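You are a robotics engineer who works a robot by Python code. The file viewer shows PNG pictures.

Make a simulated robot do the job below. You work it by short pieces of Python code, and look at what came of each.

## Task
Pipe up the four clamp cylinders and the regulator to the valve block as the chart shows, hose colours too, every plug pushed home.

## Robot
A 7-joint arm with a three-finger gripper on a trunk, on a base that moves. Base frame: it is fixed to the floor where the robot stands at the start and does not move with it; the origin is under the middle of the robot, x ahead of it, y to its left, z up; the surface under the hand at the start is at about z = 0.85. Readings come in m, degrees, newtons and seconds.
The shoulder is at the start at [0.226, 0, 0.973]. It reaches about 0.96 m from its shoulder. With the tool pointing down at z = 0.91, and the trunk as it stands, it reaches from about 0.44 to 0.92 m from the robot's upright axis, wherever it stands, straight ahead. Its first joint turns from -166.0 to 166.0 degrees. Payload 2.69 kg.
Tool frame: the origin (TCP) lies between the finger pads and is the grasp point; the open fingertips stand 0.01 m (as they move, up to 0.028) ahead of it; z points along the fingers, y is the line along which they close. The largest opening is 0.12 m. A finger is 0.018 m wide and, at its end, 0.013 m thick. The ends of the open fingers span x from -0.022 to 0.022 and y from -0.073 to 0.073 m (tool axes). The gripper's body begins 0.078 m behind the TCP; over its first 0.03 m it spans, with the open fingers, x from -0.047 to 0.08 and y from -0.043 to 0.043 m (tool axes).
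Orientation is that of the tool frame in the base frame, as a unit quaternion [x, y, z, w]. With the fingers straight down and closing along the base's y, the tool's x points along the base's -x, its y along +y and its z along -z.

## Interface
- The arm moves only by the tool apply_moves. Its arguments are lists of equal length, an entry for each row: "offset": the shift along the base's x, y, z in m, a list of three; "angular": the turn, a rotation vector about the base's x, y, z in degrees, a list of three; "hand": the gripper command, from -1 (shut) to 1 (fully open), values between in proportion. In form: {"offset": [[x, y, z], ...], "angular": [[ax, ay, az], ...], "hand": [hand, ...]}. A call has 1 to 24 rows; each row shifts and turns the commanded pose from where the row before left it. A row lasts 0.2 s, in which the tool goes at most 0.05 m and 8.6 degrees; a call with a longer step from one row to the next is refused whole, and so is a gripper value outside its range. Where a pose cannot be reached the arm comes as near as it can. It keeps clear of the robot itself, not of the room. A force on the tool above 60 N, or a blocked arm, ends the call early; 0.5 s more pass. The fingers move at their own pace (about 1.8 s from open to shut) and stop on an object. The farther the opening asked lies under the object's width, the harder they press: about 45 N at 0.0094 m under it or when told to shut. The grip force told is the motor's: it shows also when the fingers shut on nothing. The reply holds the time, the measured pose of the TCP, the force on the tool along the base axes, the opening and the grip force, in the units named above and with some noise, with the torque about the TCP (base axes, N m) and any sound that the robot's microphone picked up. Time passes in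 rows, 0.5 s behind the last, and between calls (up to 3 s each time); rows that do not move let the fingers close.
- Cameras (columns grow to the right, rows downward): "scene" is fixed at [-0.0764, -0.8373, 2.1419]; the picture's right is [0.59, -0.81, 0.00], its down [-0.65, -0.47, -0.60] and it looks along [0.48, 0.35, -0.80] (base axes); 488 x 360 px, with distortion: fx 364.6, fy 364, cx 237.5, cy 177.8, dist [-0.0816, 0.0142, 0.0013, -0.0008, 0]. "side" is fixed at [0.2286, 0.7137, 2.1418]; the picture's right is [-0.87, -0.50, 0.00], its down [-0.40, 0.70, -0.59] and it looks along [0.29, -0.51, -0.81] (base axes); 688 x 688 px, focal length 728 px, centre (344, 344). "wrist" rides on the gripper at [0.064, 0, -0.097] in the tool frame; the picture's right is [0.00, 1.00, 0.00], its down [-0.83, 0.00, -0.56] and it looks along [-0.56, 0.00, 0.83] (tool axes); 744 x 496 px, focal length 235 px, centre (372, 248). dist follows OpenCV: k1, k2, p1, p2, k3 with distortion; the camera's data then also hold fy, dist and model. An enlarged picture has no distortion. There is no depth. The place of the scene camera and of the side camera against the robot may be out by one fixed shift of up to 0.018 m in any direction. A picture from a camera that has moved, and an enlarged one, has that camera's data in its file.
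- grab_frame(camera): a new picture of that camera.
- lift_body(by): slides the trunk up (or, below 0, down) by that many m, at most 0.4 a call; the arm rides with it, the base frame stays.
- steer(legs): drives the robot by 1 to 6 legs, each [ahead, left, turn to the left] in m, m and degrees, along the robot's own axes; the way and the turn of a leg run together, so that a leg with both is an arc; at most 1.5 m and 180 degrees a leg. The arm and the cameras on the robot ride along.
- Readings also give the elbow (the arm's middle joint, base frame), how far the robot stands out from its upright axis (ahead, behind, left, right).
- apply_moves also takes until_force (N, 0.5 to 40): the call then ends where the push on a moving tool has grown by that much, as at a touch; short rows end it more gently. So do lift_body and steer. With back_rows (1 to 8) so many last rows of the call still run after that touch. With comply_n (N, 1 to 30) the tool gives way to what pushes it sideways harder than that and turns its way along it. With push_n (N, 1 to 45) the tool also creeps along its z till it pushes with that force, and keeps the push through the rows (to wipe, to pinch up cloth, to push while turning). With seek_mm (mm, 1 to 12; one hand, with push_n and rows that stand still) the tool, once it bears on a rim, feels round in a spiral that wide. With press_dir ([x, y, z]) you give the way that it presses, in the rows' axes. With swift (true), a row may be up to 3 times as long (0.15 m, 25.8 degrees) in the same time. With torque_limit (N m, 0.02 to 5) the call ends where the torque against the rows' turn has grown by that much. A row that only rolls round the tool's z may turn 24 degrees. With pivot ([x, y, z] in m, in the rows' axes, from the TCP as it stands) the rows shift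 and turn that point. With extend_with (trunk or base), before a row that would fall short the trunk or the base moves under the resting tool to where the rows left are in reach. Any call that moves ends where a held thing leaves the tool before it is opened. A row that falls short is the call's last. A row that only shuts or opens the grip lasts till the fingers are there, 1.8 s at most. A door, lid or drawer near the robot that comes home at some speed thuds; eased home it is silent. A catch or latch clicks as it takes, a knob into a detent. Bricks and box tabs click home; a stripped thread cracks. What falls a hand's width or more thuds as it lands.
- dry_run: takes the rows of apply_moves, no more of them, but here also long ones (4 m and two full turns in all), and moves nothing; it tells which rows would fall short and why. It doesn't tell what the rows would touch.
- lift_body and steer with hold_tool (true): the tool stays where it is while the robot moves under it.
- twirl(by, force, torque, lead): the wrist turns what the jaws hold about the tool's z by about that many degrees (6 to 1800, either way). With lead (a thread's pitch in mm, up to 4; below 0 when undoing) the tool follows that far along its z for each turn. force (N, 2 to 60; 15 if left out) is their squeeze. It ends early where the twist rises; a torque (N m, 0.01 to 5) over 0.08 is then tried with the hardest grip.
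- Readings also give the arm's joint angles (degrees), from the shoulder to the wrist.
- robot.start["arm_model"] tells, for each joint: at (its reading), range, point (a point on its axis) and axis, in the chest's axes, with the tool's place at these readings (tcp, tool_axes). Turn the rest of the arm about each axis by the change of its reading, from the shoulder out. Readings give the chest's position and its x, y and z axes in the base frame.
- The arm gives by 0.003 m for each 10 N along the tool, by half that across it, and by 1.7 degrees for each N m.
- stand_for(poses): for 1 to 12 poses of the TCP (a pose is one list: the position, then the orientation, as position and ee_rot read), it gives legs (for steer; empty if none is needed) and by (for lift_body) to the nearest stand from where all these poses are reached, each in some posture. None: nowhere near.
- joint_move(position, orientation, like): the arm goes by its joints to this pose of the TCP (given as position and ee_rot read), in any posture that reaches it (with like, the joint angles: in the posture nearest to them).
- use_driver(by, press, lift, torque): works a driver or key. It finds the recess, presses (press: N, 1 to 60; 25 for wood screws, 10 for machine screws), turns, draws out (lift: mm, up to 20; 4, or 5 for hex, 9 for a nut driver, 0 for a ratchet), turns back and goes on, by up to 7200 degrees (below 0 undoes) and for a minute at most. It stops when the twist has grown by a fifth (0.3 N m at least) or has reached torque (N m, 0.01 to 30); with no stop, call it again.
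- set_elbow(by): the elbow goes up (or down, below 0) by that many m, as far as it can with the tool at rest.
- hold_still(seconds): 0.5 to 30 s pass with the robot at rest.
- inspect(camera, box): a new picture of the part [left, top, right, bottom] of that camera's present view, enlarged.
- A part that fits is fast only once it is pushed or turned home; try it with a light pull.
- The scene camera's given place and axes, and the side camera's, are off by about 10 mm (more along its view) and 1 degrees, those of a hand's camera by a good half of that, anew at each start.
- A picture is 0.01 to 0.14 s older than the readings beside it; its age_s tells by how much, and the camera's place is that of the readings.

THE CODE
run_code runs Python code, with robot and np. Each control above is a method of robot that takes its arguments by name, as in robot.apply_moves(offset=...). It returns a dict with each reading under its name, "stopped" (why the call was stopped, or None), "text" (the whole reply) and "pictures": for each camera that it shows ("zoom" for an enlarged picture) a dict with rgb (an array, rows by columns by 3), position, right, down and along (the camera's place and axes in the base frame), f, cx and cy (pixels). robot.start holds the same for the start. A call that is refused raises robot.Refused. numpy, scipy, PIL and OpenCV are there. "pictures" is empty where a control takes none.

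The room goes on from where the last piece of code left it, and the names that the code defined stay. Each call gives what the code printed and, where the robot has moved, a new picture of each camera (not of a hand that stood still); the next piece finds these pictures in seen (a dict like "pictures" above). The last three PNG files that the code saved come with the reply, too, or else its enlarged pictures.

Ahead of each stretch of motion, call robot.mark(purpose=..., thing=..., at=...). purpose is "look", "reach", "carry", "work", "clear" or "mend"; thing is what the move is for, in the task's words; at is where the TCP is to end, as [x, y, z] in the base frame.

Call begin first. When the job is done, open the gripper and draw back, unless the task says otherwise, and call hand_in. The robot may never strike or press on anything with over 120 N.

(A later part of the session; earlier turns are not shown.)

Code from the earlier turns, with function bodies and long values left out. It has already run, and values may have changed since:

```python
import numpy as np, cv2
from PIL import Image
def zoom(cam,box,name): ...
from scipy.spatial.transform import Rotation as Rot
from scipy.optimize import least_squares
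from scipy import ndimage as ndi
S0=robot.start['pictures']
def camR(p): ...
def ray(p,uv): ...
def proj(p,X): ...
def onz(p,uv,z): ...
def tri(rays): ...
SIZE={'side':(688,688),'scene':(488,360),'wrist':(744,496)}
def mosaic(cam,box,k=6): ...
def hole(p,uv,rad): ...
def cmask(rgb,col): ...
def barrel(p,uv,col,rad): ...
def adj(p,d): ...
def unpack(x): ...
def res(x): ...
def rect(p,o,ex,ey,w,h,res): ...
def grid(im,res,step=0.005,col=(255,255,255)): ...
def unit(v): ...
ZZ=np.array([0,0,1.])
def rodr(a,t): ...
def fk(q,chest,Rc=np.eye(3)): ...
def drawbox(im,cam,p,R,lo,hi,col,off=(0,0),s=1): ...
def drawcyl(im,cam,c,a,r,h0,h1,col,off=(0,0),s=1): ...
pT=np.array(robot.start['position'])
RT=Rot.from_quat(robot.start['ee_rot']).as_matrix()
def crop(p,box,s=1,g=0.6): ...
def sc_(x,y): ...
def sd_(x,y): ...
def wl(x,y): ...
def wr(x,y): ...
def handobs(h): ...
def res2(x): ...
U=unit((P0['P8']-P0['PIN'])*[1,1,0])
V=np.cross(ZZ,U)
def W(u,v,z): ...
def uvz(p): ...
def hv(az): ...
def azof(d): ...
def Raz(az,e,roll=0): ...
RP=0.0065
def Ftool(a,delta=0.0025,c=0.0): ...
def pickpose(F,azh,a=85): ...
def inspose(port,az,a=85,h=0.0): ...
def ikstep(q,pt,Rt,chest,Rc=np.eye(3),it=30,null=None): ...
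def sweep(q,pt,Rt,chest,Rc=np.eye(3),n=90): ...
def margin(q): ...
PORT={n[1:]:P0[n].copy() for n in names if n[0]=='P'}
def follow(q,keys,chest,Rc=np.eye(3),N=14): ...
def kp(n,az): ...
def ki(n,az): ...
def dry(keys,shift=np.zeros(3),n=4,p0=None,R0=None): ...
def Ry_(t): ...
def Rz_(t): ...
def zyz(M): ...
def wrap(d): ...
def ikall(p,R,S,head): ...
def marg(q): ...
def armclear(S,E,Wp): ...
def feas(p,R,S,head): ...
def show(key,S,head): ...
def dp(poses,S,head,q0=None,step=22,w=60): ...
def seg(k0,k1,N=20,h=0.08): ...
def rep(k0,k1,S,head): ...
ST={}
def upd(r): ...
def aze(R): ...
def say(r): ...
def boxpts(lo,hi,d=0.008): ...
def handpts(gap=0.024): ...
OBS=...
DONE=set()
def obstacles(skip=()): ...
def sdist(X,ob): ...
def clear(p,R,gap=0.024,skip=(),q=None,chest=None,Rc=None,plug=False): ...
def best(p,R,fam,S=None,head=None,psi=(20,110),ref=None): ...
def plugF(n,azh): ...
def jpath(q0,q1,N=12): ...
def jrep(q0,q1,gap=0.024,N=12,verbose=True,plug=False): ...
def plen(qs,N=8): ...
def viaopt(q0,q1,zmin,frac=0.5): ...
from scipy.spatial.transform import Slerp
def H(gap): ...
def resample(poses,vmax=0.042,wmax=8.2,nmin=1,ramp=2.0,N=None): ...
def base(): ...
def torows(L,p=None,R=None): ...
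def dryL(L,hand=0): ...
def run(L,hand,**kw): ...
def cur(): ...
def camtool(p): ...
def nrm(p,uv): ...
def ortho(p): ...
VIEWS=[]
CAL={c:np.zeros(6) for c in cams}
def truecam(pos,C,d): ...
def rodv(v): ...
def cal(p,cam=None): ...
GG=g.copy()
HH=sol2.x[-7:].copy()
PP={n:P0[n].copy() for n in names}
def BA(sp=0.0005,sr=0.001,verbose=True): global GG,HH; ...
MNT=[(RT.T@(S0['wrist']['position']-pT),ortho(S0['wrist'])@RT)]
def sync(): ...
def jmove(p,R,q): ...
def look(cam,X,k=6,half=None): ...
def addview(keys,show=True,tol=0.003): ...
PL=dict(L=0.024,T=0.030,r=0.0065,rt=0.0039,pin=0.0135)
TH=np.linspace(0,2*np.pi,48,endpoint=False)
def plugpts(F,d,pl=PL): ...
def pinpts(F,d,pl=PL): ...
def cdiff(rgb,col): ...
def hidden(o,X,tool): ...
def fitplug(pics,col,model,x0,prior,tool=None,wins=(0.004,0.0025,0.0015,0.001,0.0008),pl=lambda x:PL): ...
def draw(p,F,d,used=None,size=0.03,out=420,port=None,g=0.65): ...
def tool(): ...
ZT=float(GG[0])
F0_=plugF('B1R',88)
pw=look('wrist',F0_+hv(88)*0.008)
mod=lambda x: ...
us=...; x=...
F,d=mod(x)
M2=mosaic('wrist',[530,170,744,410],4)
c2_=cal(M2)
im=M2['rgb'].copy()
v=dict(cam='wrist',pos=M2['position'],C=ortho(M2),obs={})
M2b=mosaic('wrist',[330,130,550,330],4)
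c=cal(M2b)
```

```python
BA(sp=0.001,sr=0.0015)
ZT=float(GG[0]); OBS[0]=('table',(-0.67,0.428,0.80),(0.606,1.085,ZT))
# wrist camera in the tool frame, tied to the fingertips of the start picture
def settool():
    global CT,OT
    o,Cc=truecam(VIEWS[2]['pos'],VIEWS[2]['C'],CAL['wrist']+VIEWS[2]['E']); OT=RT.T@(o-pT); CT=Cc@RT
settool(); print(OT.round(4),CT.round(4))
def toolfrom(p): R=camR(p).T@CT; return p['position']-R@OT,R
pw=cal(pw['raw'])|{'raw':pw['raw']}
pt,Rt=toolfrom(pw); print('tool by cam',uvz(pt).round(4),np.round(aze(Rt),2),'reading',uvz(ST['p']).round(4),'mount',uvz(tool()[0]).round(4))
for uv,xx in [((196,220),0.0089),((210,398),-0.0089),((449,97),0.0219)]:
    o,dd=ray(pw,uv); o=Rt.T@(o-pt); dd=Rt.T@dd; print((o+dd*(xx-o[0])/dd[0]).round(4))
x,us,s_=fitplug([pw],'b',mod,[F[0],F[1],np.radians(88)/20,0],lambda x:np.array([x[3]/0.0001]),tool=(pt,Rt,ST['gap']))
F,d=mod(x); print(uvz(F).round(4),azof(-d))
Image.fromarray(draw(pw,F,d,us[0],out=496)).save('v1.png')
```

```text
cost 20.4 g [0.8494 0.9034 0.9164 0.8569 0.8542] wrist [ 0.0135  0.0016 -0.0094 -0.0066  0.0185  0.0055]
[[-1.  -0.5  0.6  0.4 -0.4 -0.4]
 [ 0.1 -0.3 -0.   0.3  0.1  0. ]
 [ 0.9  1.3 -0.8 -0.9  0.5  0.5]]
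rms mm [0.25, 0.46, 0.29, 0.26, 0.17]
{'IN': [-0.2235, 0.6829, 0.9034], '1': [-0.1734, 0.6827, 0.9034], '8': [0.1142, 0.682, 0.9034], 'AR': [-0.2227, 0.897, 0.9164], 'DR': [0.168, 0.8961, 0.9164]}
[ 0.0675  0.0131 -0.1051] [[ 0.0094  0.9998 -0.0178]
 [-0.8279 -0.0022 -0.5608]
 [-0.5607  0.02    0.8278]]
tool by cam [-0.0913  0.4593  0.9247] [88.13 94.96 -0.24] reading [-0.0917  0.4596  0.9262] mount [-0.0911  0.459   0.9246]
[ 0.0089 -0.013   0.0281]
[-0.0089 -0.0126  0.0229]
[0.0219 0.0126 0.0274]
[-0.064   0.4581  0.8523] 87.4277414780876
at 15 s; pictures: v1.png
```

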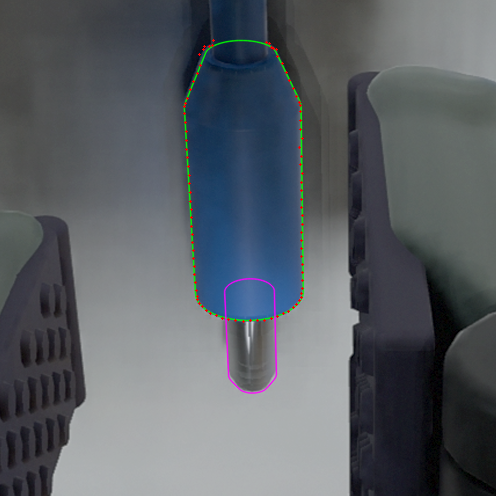

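```python
PL.update(L=0.0236,T=0.0295,r=0.00635,rt=0.0038,pin=0.0132)
def flatfit(pics,col,F,az,z=None,tl=None):
    z=ZT+RP if z is None else z
    mod=lambda x:(np.array([x[0],x[1],z]),-hv(np.degrees(x[2]*20)))
    x,us,s_=fitplug(pics,col,mod,[F[0],F[1],np.radians(az)/20],lambda x:np.zeros(1),tool=tl)
    F,d=mod(x); return F,np.degrees(x[2]*20),us
def nopic(): Image.fromarray(np.zeros((8,8,3),np.uint8)).save('n.png')
F,az,us=flatfit([pw],'b',F,87.5,tl=(pt,Rt,ST['gap'])); print(uvz(F).round(4),az)
pg,Rg=pickpose(F,az); print('target',uvz(pg).round(4))
def rel(L,frm,hand,**kw):
    """rows for poses L, counted from the pose frm that the camera measured"""
    off,ang=torows(L,*frm); hand=[hand]*len(L) if np.isscalar(hand) else list(hand)
    r=say(robot.apply_moves(offset=off,angular=ang,hand=hand,**kw)); sync(); return r
h0=pt[2]-pg[2]; hs=np.r_[np.linspace(h0,0.004,10)[1:],np.arange(0.003,-0.0036,-0.0008)]
sl=Slerp([0,1],Rot.from_matrix([Rt,Rg])); L=[]
for i,h in enumerate(hs):
    t=min(1,(i+1)/5); p=pt+(pg-pt)*t; p[2]=pg[2]+h; L.append((p,sl(t).as_matrix()))
rel(L,(pt,Rt),H(0.024),until_force=2.0)
pw=look('wrist',F); pt,Rt=toolfrom(pw); print('tool',uvz(pt).round(4),np.round(aze(Rt),2))
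F2,az2,us=flatfit([pw],'b',F,az,tl=(pt,Rt,ST['gap'])); print(uvz(F2).round(4),az2,'in tool',(Rt.T@(F2-pt)).round(4),Ftool(85)[0].round(4))
Image.fromarray(np.hstack([draw(pw,F2,-hv(az2),us[0],out=496),crop(pw,(0,0,744,496))])).save('v1.png')
```

```text
[-0.0662  0.4584  0.8559] 87.46938398932839
target [-0.093   0.4596  0.8792]
t 18.7 uvz [-0.093   0.461   0.8785] az/e/roll [87.5 95.  -0.1] F [-0.7  0.1  0.1] gap 0.0245 grip 0.0 q [ -10  102   81  125 -104  -85   -5] S [-0.34   0.15   1.027] stop: stopped in row 16: the force on the tool changed by as much as was asked; the commanded pose now lies on the row's line, as far along as the tool got ["joints allow a turn about the tool's z of: [180.0, -170.0]", "stopped in row 16: the force on the tool changed by as much as was asked; the commanded pose now lies on the row's line, as far along as the tool got"]
tool [-0.0938  0.4596  0.8801] [ 8.762e+01  9.506e+01 -5.000e-02]
[-0.0662  0.4585  0.8559] 87.42040260846517 in tool [-0.0254  0.0001  0.0265] [-0.0247  0.      0.0256]
at 19 s; pictures: scene, wrist, side, v1.png
```

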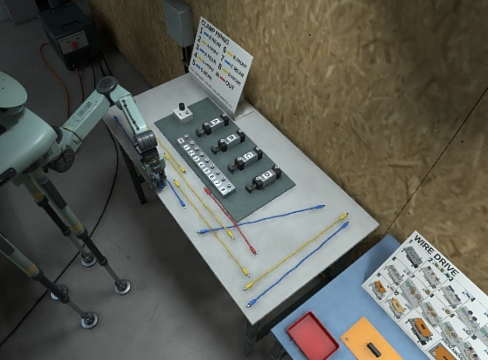

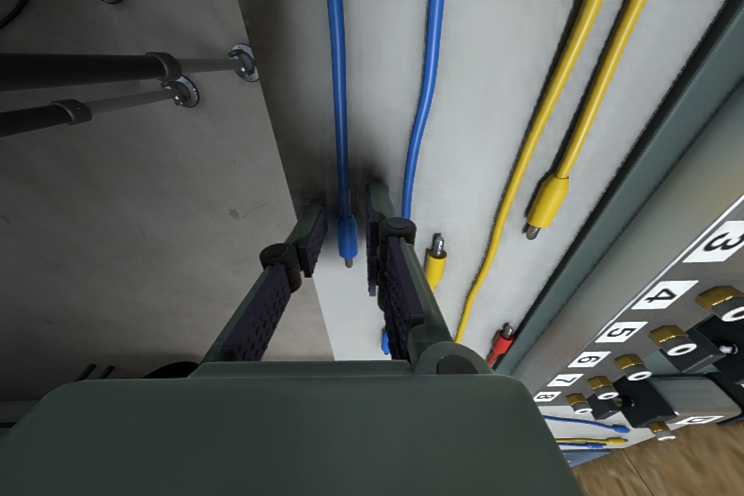

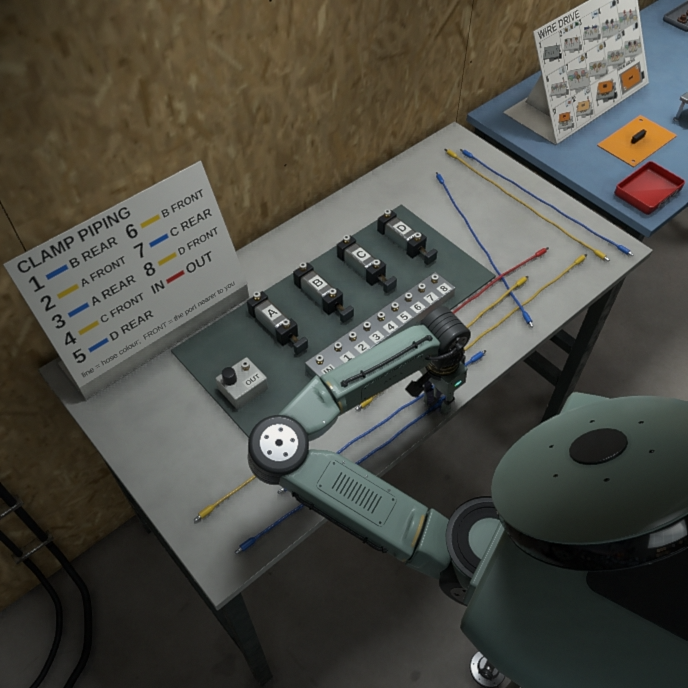

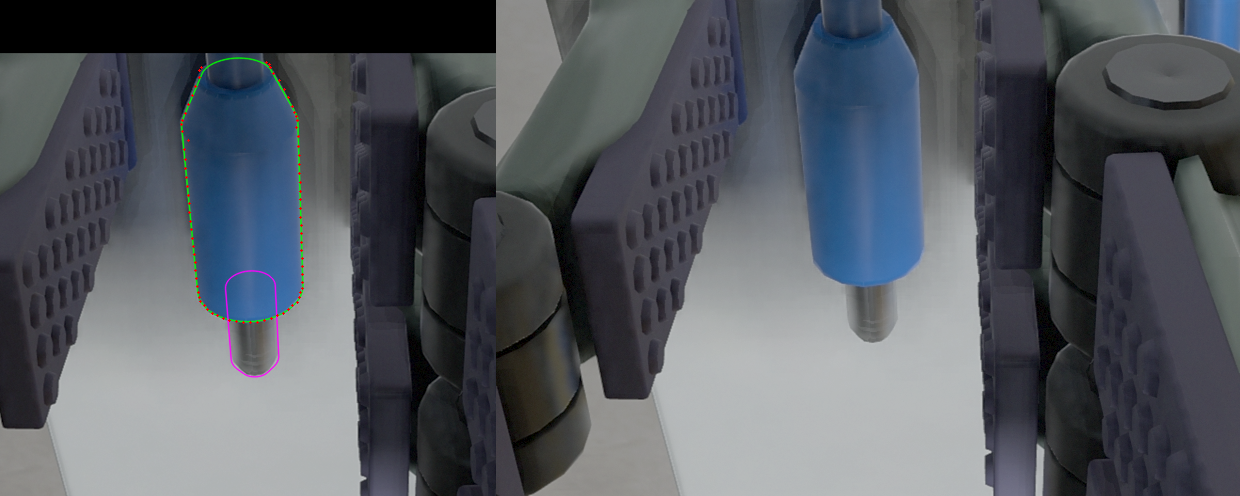

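```python
r=say(robot.apply_moves(offset=[[0,0,-0.0005],[0,0,0],[0,0,0],[0,0,0]],angular=[[0,0,0]]*4,hand=[H(0.018),-1,-1,-1])); sync()
pw=look('wrist',F-hv(az)*-0.004); pt,Rt=toolfrom(pw); print('tool',uvz(pt).round(4),np.round(aze(Rt),2))
F2,az2,us=flatfit([pw],'b',F,az,tl=(pt,Rt,0.0125)); print(uvz(F2).round(4),az2,'in tool',(Rt.T@(F2-pt)).round(4))
Image.fromarray(np.hstack([draw(pw,F2,-hv(az2),us[0],out=496),crop(pw,(0,0,744,496))])).save('v1.png')
```

```text
t 20.2 uvz [-0.0927  0.4607  0.8783] az/e/roll [87.7 95.4  0.3] F [-0.2  0.2  0.9] gap 0.0131 grip 44.4 q [ -10  102   81  126 -104  -85   -6] S [-0.34   0.15   1.027] stop: None ['mean force: [0.09, -0.09, -0.16]', "joints allow a turn about the tool's z of: [180.0, -170.0]"]
tool [-0.0942  0.4604  0.8801] [87.71 95.36  0.33]
[-0.0668  0.4594  0.8559] 87.98039568404597 in tool [-0.025   0.      0.0266]
at 20 s; pictures: scene, wrist, side, v1.png
```

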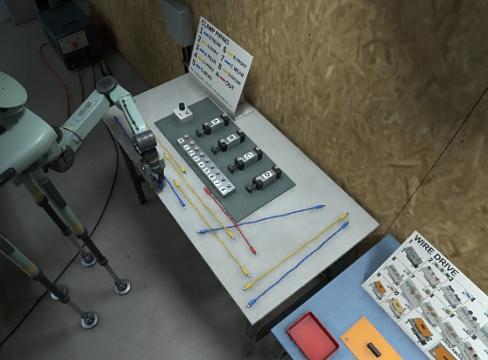

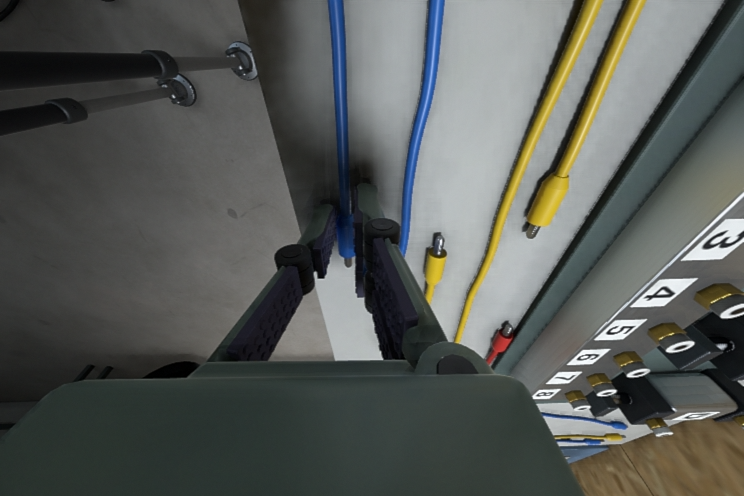

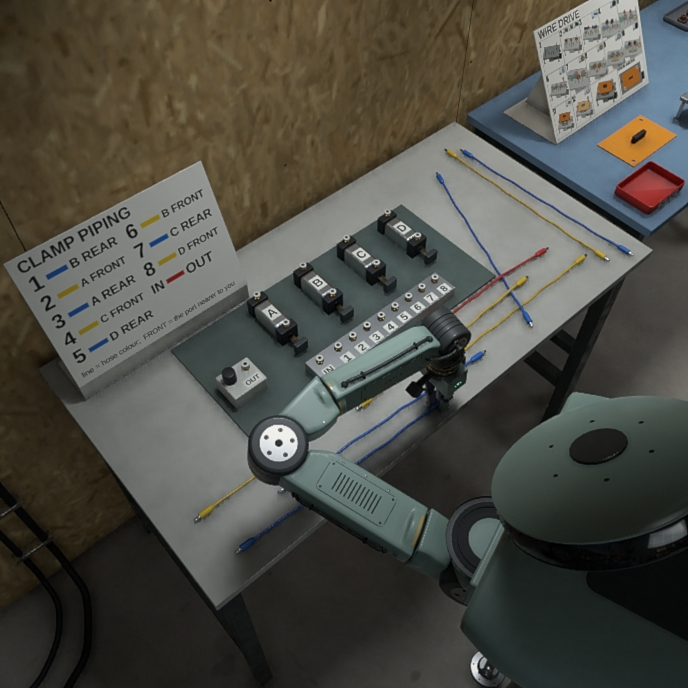

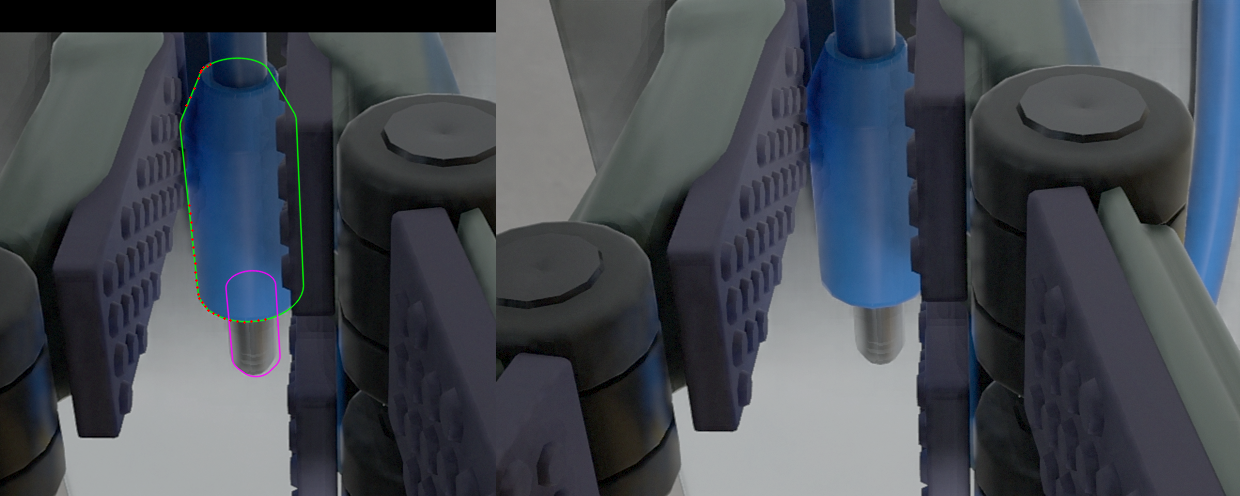

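```python
def inhand_set(F,az,pt,Rt,pic,col):
    HOLD.update(F=Rt.T@(F-pt),d=Rt.T@(-hv(az)),ref=pic,col=col)
HOLD={}; inhand_set(F2,az2,pt,Rt,pw,'b'); print(HOLD['F'],HOLD['d'])
def holdpose(port,az,h):
    R=Raz(az,5); dw=R@HOLD['d']; ax_=np.cross(dw,-ZZ); R=rodv(ax_/max(np.linalg.norm(ax_),1e-9)*np.arcsin(np.linalg.norm(ax_)))@R
    return port+ZZ*h-R@HOLD['F'],R
def bez(ctrl,t):
    P=[np.array(c,float) for c in ctrl]
    while len(P)>1: P=[a*(1-t)+b*t for a,b in zip(P[:-1],P[1:])]
    return P[0]
def sm(t,a=0,b=1): t=np.clip((t-a)/(b-a),0,1); return t*t*(3-2*t)
def lin(t,a=0,b=1): return float(np.clip((t-a)/(b-a),0,1))
def path(A,B,ctrl,az0,az1,ta=(0.08,0.92),te=(0.08,0.92),N=60):
    """A,B poses; ctrl inner Bezier points; az given unwrapped"""
    e0=aze(A[1])[1]; e1=aze(B[1])[1]; az0=az0+wrap(aze(A[1])[0]-az0); az1=az1+wrap(aze(B[1])[0]-az1)
    d0=Rot.from_matrix(Raz(az0,e0).T@A[1]).as_rotvec(); d1=Rot.from_matrix(Raz(az1,e1).T@B[1]).as_rotvec(); out=[]
    for t in np.linspace(0,1,N+1):
        a=0.5*(sm(t,*ta)+lin(t,*ta)); b=0.5*(sm(t,*te)+lin(t,*te))
        out.append((bez([A[0]]+list(ctrl)+[B[0]],t),Raz(az0+(az1-az0)*a,e0+(e1-e0)*b)@rodv(d0*(1-t)+d1*t)))
    return out
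def check(L,gap=0.013,plug=True,skip=(),verbose=False,dry=True,q0=None):
    r=dp([cur()]+L,ST['S'],ST['head'],ST['q'] if q0 is None else q0,step=30)
    tot,q,m,ps=min(r,key=lambda a:a[0]); print('rows',len(L),'dp',round(tot),'margin',round(m),'end q',q[-1].round().astype(int),'psi',round(ps[0]),round(ps[-1]))
    worst={}
    for i,(p,R) in enumerate(L):
        c=clear(p,R,gap,skip,q[i+1],plug=plug)
        if verbose: print(i,uvz(p).round(3),np.round(aze(R)[:2]),q[i+1].round().astype(int))
        for k,vv in c.items():
            if i>=2 and (k not in worst or vv[0]<worst[k][0]): worst[k]=vv+(i,)
    print({k:vv for k,vv in worst.items() if vv[0]<30})
    if dry: tx=dryL(L); print(tx); return tx.startswith('every')
B=holdpose(PORT['1'],-5,0.024); A=(pt,Rt)
L=resample(path(A,B,[A[0]+ZZ*0.10,B[0]+ZZ*0.07-V*0.04],88,-5))
ok=check(L,verbose=True)
```

```text
[-2.49888008e-02  9.93040949e-06  2.66016407e-02] [-0.99561197  0.00468443  0.09346048]
rows 19 dp 535 margin 3 end q [-17 114 111 140  -8 -91  59] psi 84 60
0 [-0.094  0.461  0.89 ] [88. 95.] [ -10  102   80  125 -105  -86   -5]
1 [-0.097  0.467  0.914] [85. 93.] [  -9  103   77  122 -108  -90   -2]
2 [-0.102  0.476  0.931] [79. 87.] [  -6  105   77  118 -109  -97    4]
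3 [-0.107  0.485  0.943] [73. 82.] [  -4  109   78  115 -110 -101   11]
4 [-0.112  0.496  0.953] [68. 76.] [  -2  112   80  113 -110 -103   18]
5 [-0.117  0.506  0.962] [62. 70.] [   0  115   82  112 -108 -105   24]
6 [-0.122  0.516  0.968] [56. 65.] [   1  115   83  112 -104 -109   29]
7 [-0.127  0.527  0.974] [50. 59.] [   2  118   85  114 -101 -109   35]
8 [-0.132  0.538  0.979] [44. 54.] [   2  118   85  116  -95 -112   39]
9 [-0.137  0.549  0.983] [39. 48.] [   1  121   87  118  -91 -110   44]
10 [-0.142  0.561  0.986] [33. 42.] [   0  120   87  122  -83 -110   48]
11 [-0.147  0.573  0.988] [27. 37.] [  -1  120   88  126  -75 -110   52]
12 [-0.152  0.585  0.989] [21. 31.] [  -4  119   89  130  -67 -110   55]
13 [-0.157  0.597  0.988] [15. 25.] [  -6  118   90  134  -57 -108   58]
14 [-0.162  0.61   0.987] [10. 20.] [ -10  117   93  138  -45 -105   61]
15 [-0.167  0.623  0.983] [ 4. 14.] [ -14  115   97  140  -33 -101   62]
16 [-0.172  0.638  0.976] [-2.  8.] [-16 117 104 142 -20 -95  60]
17 [-0.175  0.653  0.963] [-5.  5.] [-18 115 109 141 -10 -91  59]
18 [-0.175  0.659  0.955] [-5.  5.] [-17 114 111 140  -8 -91  59]
{'fing': (27, 'p1', 18), 'pin': (10, 'p1', 18)}
every row is in reach
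at 20 s; pictures: scene, wrist, side
```

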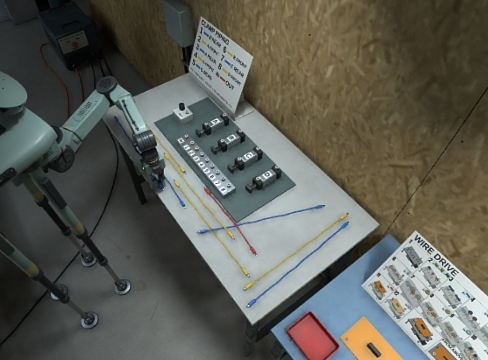

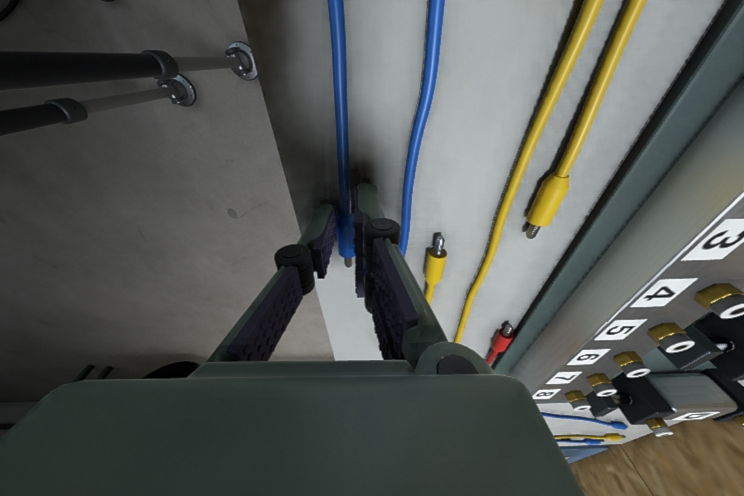

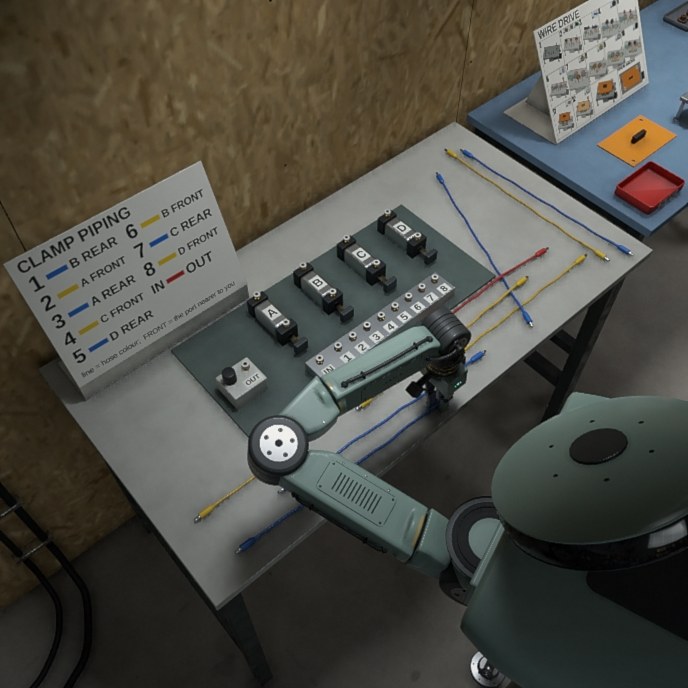

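```python
L=resample(path(A,B,[A[0]+ZZ*0.10,B[0]+ZZ*0.07-V*0.04],88,-5,ta=(0.05,0.8)))
robot.mark(purpose='carry',thing='blue hose plug to port 1',at=holdpose(PORT['1'],-5,0)[0].tolist())
if check(L):
    rel(L,A,-1)
    pw=look('wrist',PORT['1']+ZZ*0.018); pt,Rt=toolfrom(pw); print('tool',uvz(pt).round(4),np.round(aze(Rt),2),'aim',uvz(B[0]).round(4),np.round(aze(B[1]),2))
    Fw=pt+Rt@HOLD['F']; dw=Rt@HOLD['d']
    ps_=[pw,look('side',PORT['1']+ZZ*0.018),look('scene',PORT['1']+ZZ*0.018)]
    Image.fromarray(np.hstack([draw(p,Fw,dw,size=0.04,out=500,port=PORT['1']) for p in ps_])).save('v1.png')
```

```text
rows 20 dp 475 margin 3 end q [-20 107 107 140  -5 -92  66] psi 84 68
{'fing': (27, 'p1', 19), 'pin': (10, 'p1', 19)}
every row is in reach
t 24.6 uvz [-0.176   0.6583  0.9525] az/e/roll [-4.9  5.  -0.6] F [-0.2 -0.1 -1.3] gap 0.0131 grip 44.4 q [-20 106 107 140  -4 -93  68] S [-0.339  0.152  1.027] stop: None ["joints allow a turn about the tool's z of: [120.0, -330.0]"]
tool [-0.174   0.6569  0.9542] [-4.9   4.99 -0.51] aim [-0.1754  0.6587  0.9547] [-5.    5.36 -0.27]
at 25 s; pictures: scene, wrist, side, v1.png
```

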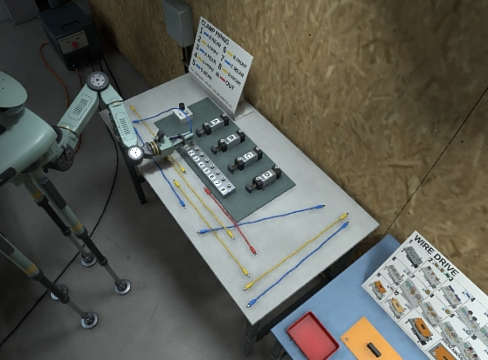

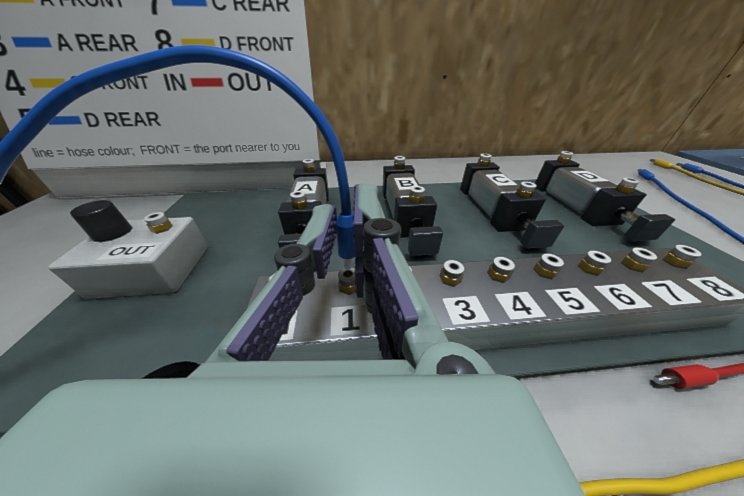

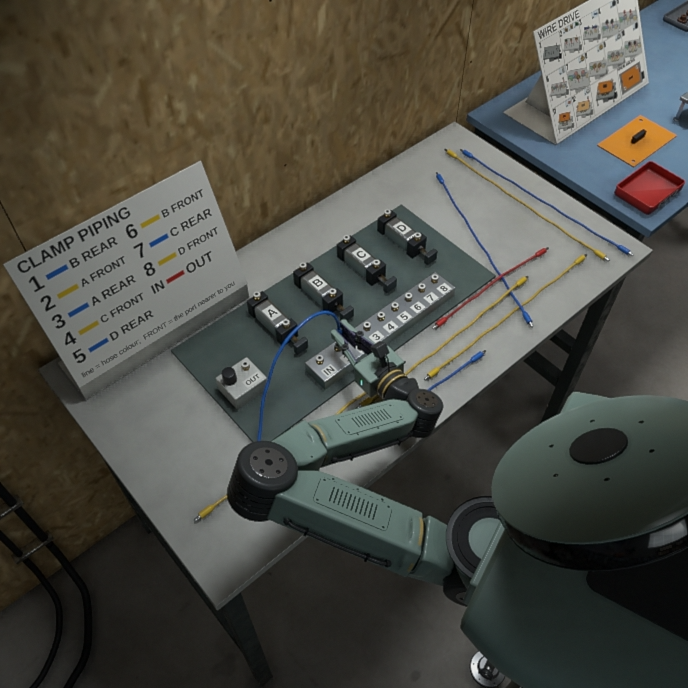

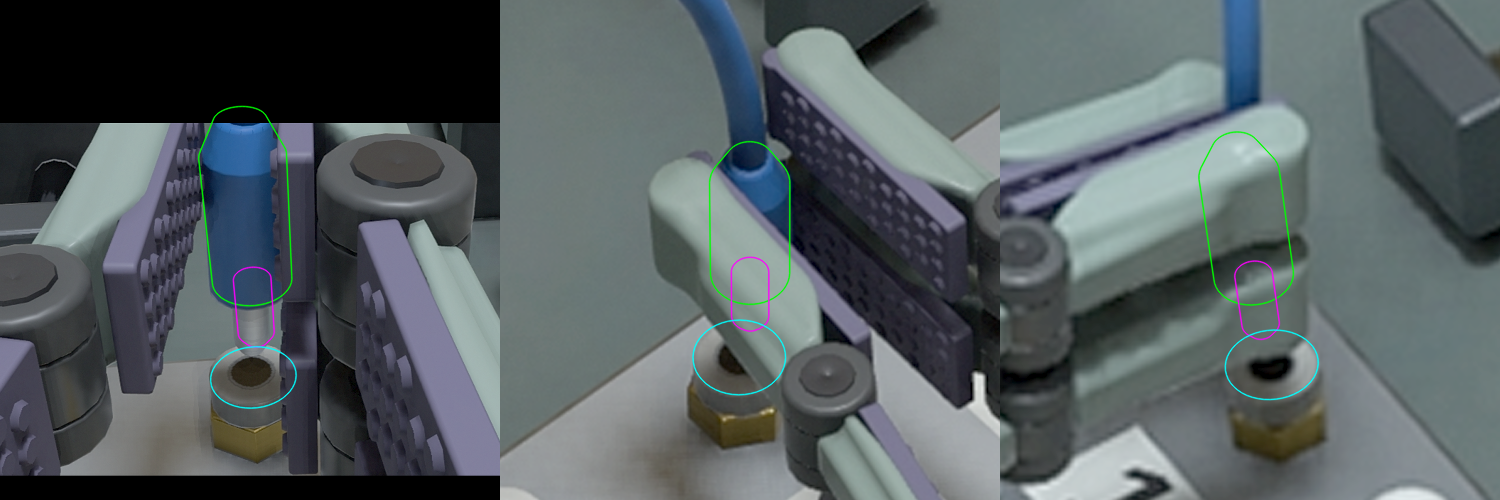

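```python
pw=look('wrist',Fw-dw*0.006); 
def holdmodel(pt,Rt):
    def m(x):
        F=np.array([x[0],x[1],x[2]]); a=x[3]*20; b=x[4]*20
        d=np.array([-np.cos(a)*np.cos(b),np.sin(b),np.sin(a)*np.cos(b)]); return pt+Rt@F,Rt@d
    return m
hm=holdmodel(pt,Rt); x0=np.r_[HOLD['F'],np.arcsin(HOLD['d'][2])/20,np.arcsin(HOLD['d'][1])/20]
Image.fromarray(np.hstack([draw(HOLD['ref'],F2,-hv(az2),size=0.026,out=600),draw(pw,Fw,dw,size=0.026,out=600,port=PORT['1'])])).save('v1.png')
Image.fromarray(np.hstack([draw(p,Fw-dw*0.02*0,dw,size=0.055,out=700) for p in ps_[1:]])).save('v2.png')
```

```text
at 25 s; pictures: v1.png, v2.png
```

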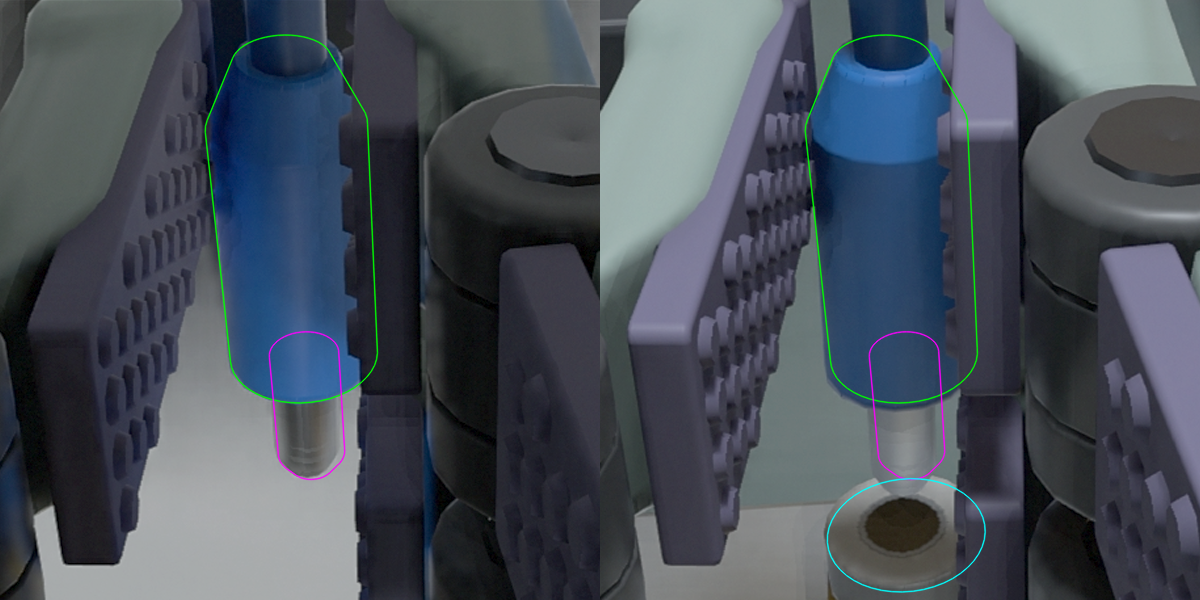

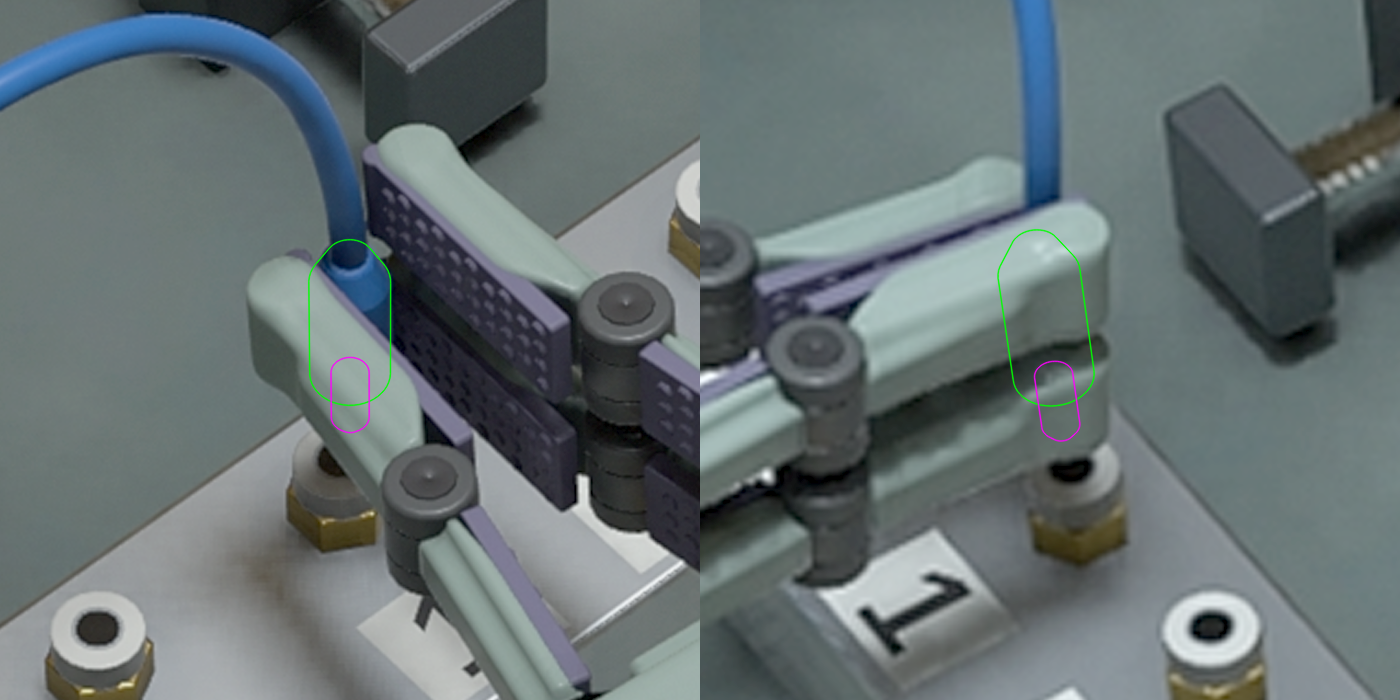

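```python
def porthole(p,P,rng=0.005):
    res=0.0001; im=rect(p,P,U,V,2*(rng+0.0062),2*(rng+0.0062),res).astype(np.float32).mean(2)
    n=121; yy,xx=np.mgrid[:n,:n]-60; rr=np.hypot(xx,yy)*res
    T=np.clip((rr-0.0033)/0.0005,0,1).astype(np.float32); mask=(rr<0.0058).astype(np.float32)
    cc=cv2.matchTemplate(im,T,cv2.TM_CCOEFF_NORMED,mask=mask); cc[~np.isfinite(cc)]=-1; cc[cc>1.001]=-1
    j,i=np.unravel_index(cc.argmax(),cc.shape); sc=cc[j,i]; c=np.array([i+60.5,j+60.5])
    w=im[j:j+n,i:i+n]; lo=np.median(w[rr<0.002]); hi=np.median(w[(rr>0.0047)&(rr<0.0058)])
    if hi-lo<12: sc=0
    wt=np.clip(((hi+lo)/2-w)/max(hi-lo,1)*4+0.5,0,1)*(rr<0.0046)
    if wt.sum()>0: c=c+[(wt*xx).sum()/wt.sum(),(wt*yy).sum()/wt.sum()]
    H_,W_=im.shape; return P+U*(c[0]-W_/2)*res-V*(c[1]-H_/2)*res,sc
def resect(keys=None,maxn=8,must=None,verbose=True):
    base_=cal(ST['w']); tl=toolfrom(base_); cand=[]
    for k,P in PORT.items():
        if k in DONE or (keys and k not in keys): continue
        c=camR(base_)@(P-base_['position'])
        if c[2]<0.03: continue
        uv=proj(base_,P)[0]; dv=unit(P-base_['position'])
        if 12<uv[0]<732 and 12<uv[1]<365 and -dv[2]>0.2 and (k==must or not hidden(base_['position'],P[None],tl+(ST['gap'],))[0]): cand.append((np.linalg.norm(c)-(1 if k==must else 0),k))
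    O=[]
    for _,k in sorted(cand)[:maxn]:
        p=look('wrist',PORT[k]); X,sc=porthole(p,PORT[k])
        if sc>0.8: O.append((k,nrm(p,proj(p,X)[0])))
        elif verbose: print('weak',k,round(float(sc),2),end='; ')
    pos,C=np.array(ST['w']['position']),ortho(ST['w'])
    def rs(e):
        o,Cc=truecam(pos,C,CAL['wrist']+e); r=[e/([0.0012]*3+[0.002]*3)]
        for k,xy in O: c=Cc@(PORT[k]-o); r.append((c[:2]/c[2]-xy)*c[2]/(0.0002 if k!=must else 0.0001))
        return np.concatenate(r)
    s=least_squares(rs,np.zeros(6),loss='soft_l1',x_scale=0.001); ST['E']=s.x
    if len(O)>=3: VIEWS.append(dict(cam='wrist',pos=pos,C=C,obs={'P'+k:(xy,0.0008) for k,xy in O}))
    if verbose: print('resect',[k for k,_ in O],'E',(s.x*1000).round(1),'res',np.abs(s.fun[6:]).max().round(1) if O else None)
    return s.x
def recal(p,E=None):
    q=dict(p['raw']); E=ST['E'] if E is None else E
    q['position'],Cc=truecam(np.array(q['position']),ortho(q),CAL['wrist']+E); q['right'],q['down'],q['along']=Cc; q['raw']=p['raw']; return q
PIV=0.018
def fithold(pw,extra=(),verbose=True):
    pt,Rt=toolfrom(pw); G0=HOLD['F']-HOLD['d']*PIV
    def mt(x):
        a=x[3]*20; b=x[4]*20; d=np.array([-np.cos(a)*np.cos(b),np.sin(b),np.sin(a)*np.cos(b)]); return G0+x[:3]+d*PIV,d
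    def m(x): F,d=mt(x); return pt+Rt@F,Rt@d
    x0=np.r_[0,0,0,np.arcsin(HOLD['d'][2])/20,np.arcsin(HOLD['d'][1])/20]
    x,us,s=fitplug([pw]+list(extra),HOLD['col'],m,x0,lambda x:np.r_[x[:3]/[0.0004,0.0004,0.0002],(x[3:]-x0[3:])*20/[0.15,0.03]],tool=(pt,Rt,0.0131),wins=(0.002,0.0015,0.001,0.0008))
    F,d=mt(x)
    if verbose: print('slip mm',(x[:3]*1000).round(2),'pitch',np.degrees(x[3]*20).round(1),'yaw',np.degrees(x[4]*20).round(1))
    return F,d,us
resect(must='1'); pw=recal(pw); pt,Rt=toolfrom(pw); print('tool',uvz(pt).round(4),np.round(aze(Rt),2))
Fh,dh,us=fithold(pw); Fw=pt+Rt@Fh; dw=Rt@dh
print('tip-port',(uvz(Fw+dw*PL['pin']-PORT['1'])*1000).round(1),'dir',uvz(dw).round(3))
Image.fromarray(np.hstack([draw(pw,Fw,dw,us[0],size=0.028,out=600,port=PORT['1'])]+[draw(p,Fw,dw,size=0.04,out=600,port=PORT['1']) for p in ps_[1:2]])).save('v1.png')
```

```text
weak 1 0.76; resect ['3', '4', '5', 'AF', '6', 'BF', '7'] E [ 0.3  0.7  0.4 -1.1  1.4 -0.2] res 0.2
tool [-0.1736  0.6566  0.9533] [-4.95  5.05 -0.45]
slip mm [0.16 0.18 0.  ] pitch -0.1 yaw -1.0
tip-port [ 0.9 -4.7  9.8] dir [-0.032 -0.088 -0.996]
at 25 s; pictures: v1.png
```

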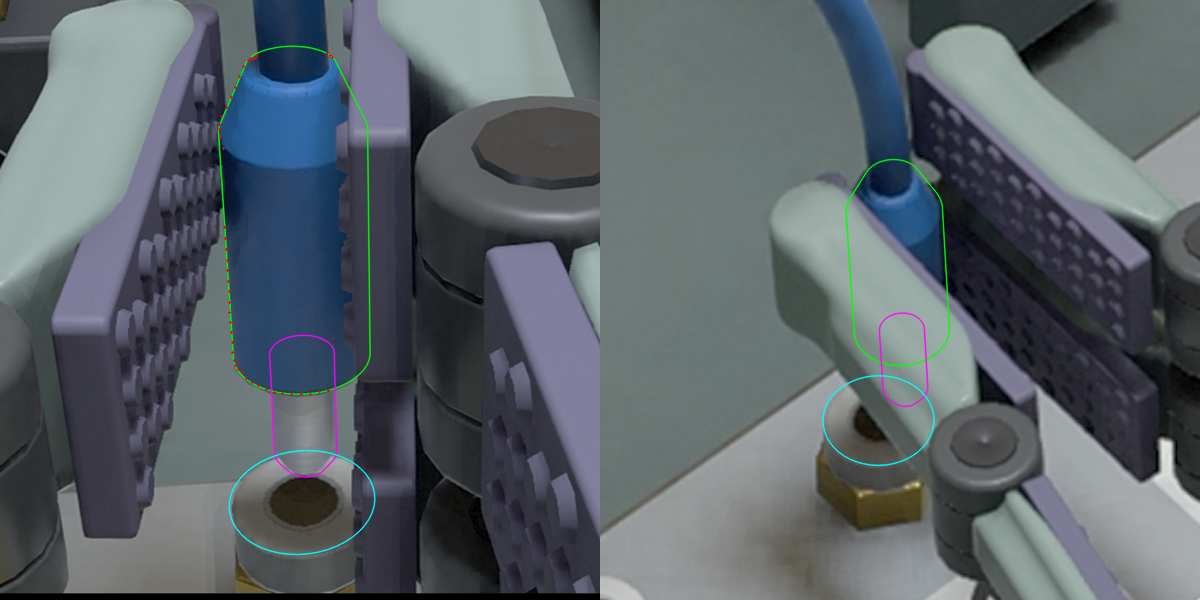

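```python
def aimpose(port,R,Fh,dh,h,tilt=0.0):
    """turn R the least so that the plug points down (or leans by tilt deg toward the hand); tip at h over the port"""
    hz=unit(R[:,2]*[1,1,0]); want=unit(-ZZ*np.cos(np.radians(tilt))-hz*np.sin(np.radians(tilt)))
    dw=R@dh; a=np.cross(dw,want); n=np.linalg.norm(a); R2=(rodv(a/n*np.arcsin(n)) if n>1e-9 else np.eye(3))@R
    return port+ZZ*h-R2@(Fh+dh*PL['pin']),R2
def blend(A,B,n):
    sl=Slerp([0,1],Rot.from_matrix([A[1],B[1]])); return [(A[0]+(B[0]-A[0])*t,sl(t).as_matrix()) for t in np.linspace(0,1,n+1)[1:]]
def measure(k,show=True,extra=('side',)):
    global pw,pt,Rt,Fh,dh,Fw,dw
    resect(must=k); pt,Rt=toolfrom(cal(ST['w'])); pw=recal(look('wrist',pt+Rt@(HOLD['F']-HOLD['d']*0.005))); pt,Rt=toolfrom(pw)
    Fh,dh,us=fithold(pw); Fw=pt+Rt@Fh; dw=Rt@dh
    print('tool',uvz(pt).round(4),np.round(aze(Rt),1),'tip-port',(uvz(Fw+dw*PL['pin']-PORT[k])*1000).round(1),'face-port',(uvz(Fw-PORT[k])*1000).round(1),'dir',uvz(dw).round(3))
    if show:
        ims=[draw(pw,Fw,dw,us[0],size=0.028,out=440,port=PORT[k])]+[draw(look(c,Fw),Fw,dw,size=0.04,out=440,port=PORT[k]) for c in extra]
        Image.fromarray(np.hstack(ims)).save('v1.png')
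    else: nopic()
B=aimpose(PORT['1'],Rt,Fh,dh,0.004); print(uvz(B[0]).round(4),np.round(aze(B[1]),1),{k:v for k,v in clear(B[0]-ZZ*0.0175,B[1],0.013).items() if v[0]<25})
rel(blend((pt,Rt),B,3),(pt,Rt),-1)
measure('1')
```

```text
[-0.1758  0.6579  0.9454] [-5.  -0.1  1. ] {'fing': (3, 'p1')}
t 25.6 uvz [-0.1782  0.6605  0.9464] az/e/roll [-4.9 -0.2  0.8] F [ 0.2  0.2 -0.5] gap 0.0131 grip 44.8 q [-18 104 112 139   5 -96  65] S [-0.339  0.152  1.027] stop: None ["joints allow a turn about the tool's z of: [130.0, -330.0]"]
weak 1 0.74; resect ['3', '4', '5', 'AF', '6', 'BF', 'OUT'] E [ 0.9  1.  -0.3 -0.9 -0.8 -1.2] res 0.4
slip mm [ 0.16  0.19 -0.01] pitch -0.1 yaw -1.0
tool [-0.1762  0.6582  0.9455] [-4.9 -0.2  0.9] tip-port [-0.5  0.3  4.1] face-port [-0.5  0.3 17.3] dir [-0.001  0.001 -1.   ]
at 26 s; pictures: scene, wrist, side, v1.png
```

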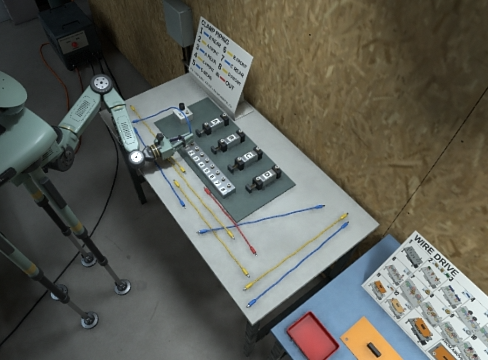

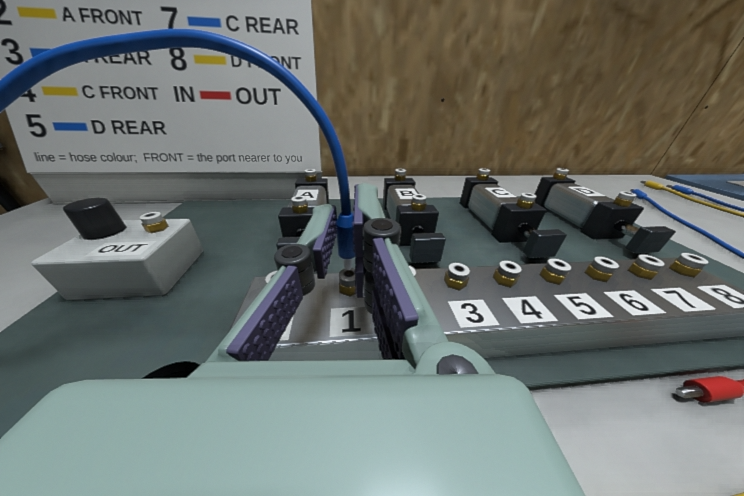

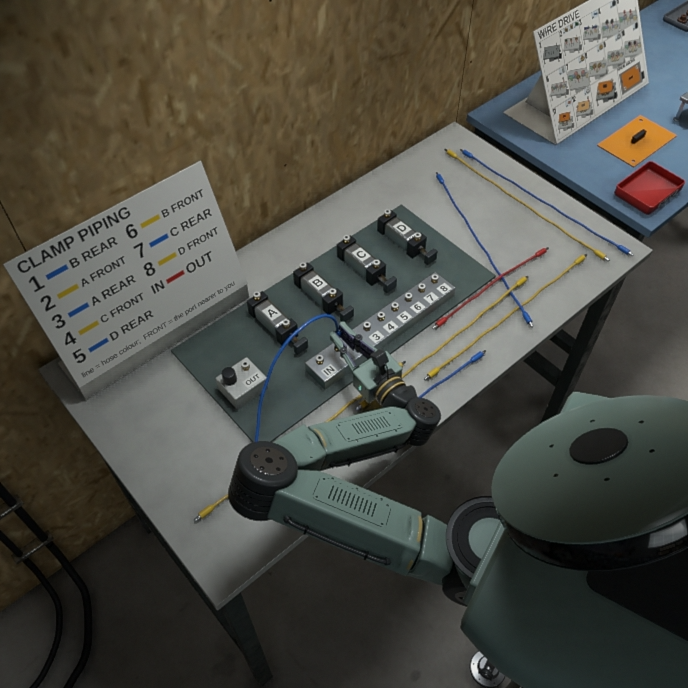

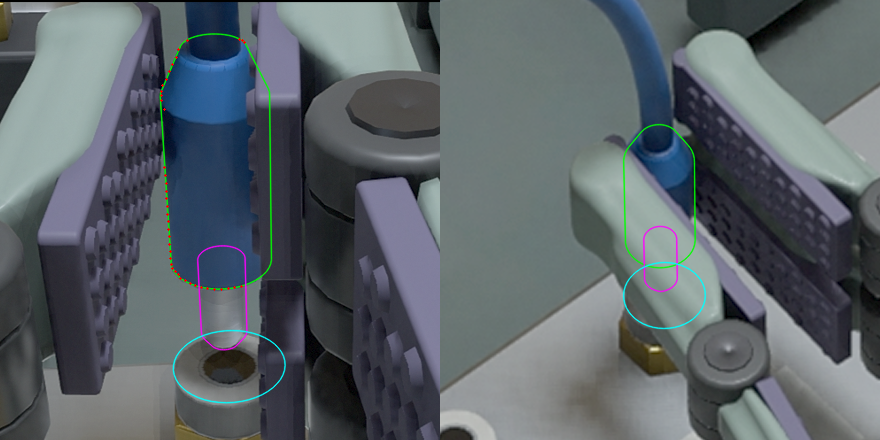

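```python
robot.mark(purpose='work',thing='push blue hose plug home in port 1',at=holdpose(PORT['1'],-5,0)[0].tolist())
e=(PORT['1']-(Fw+dw*PL['pin']))*[1,1,0]
L=[(pt+e*min(1,(i+1)/1)-ZZ*h,Rt) for i,h in enumerate(np.r_[0.001,np.arange(0.0025,0.0216,0.0015)])]
rel(L,(pt,Rt),-1,until_force=12)
print(ST['r']['ft_torque'])
measure('1')
```

```text
t 29.1 uvz [-0.1765  0.6595  0.9309] az/e/roll [-4.8 -0.5  0.7] F [-0.7 -0.3 -1.4] gap 0.0131 grip 44.2 q [-17 102 114 138   8 -97  64] S [-0.339  0.152  1.027] stop: stopped in row 14: the force on the tool changed by as much as was asked; the commanded pose now lies on the row's line, as far along as the tool got ["joints allow a turn about the tool's z of: [130.0, -330.0]", "stopped in row 14: the force on the tool changed by as much as was asked; the commanded pose now lies on the row's line, as far along as the tool got"]
[-0.01, 0.06, 0.01]
weak 1 0.0; resect ['3', '4', '5', '6', 'AF', 'BF', 'OUT'] E [ 0.5  0.6  0.3 -1.2  0.  -0.6] res 0.3
slip mm [ 0.13  0.17 -0.01] pitch -2.8 yaw -1.6
tool [-0.175   0.6576  0.9307] [-4.8 -0.5  0.8] tip-port [  0.1  -1.5 -10.6] face-port [ 0.3 -1.   2.6] dir [-0.019 -0.039 -0.999]
at 29 s; pictures: scene, wrist, side, v1.png
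```

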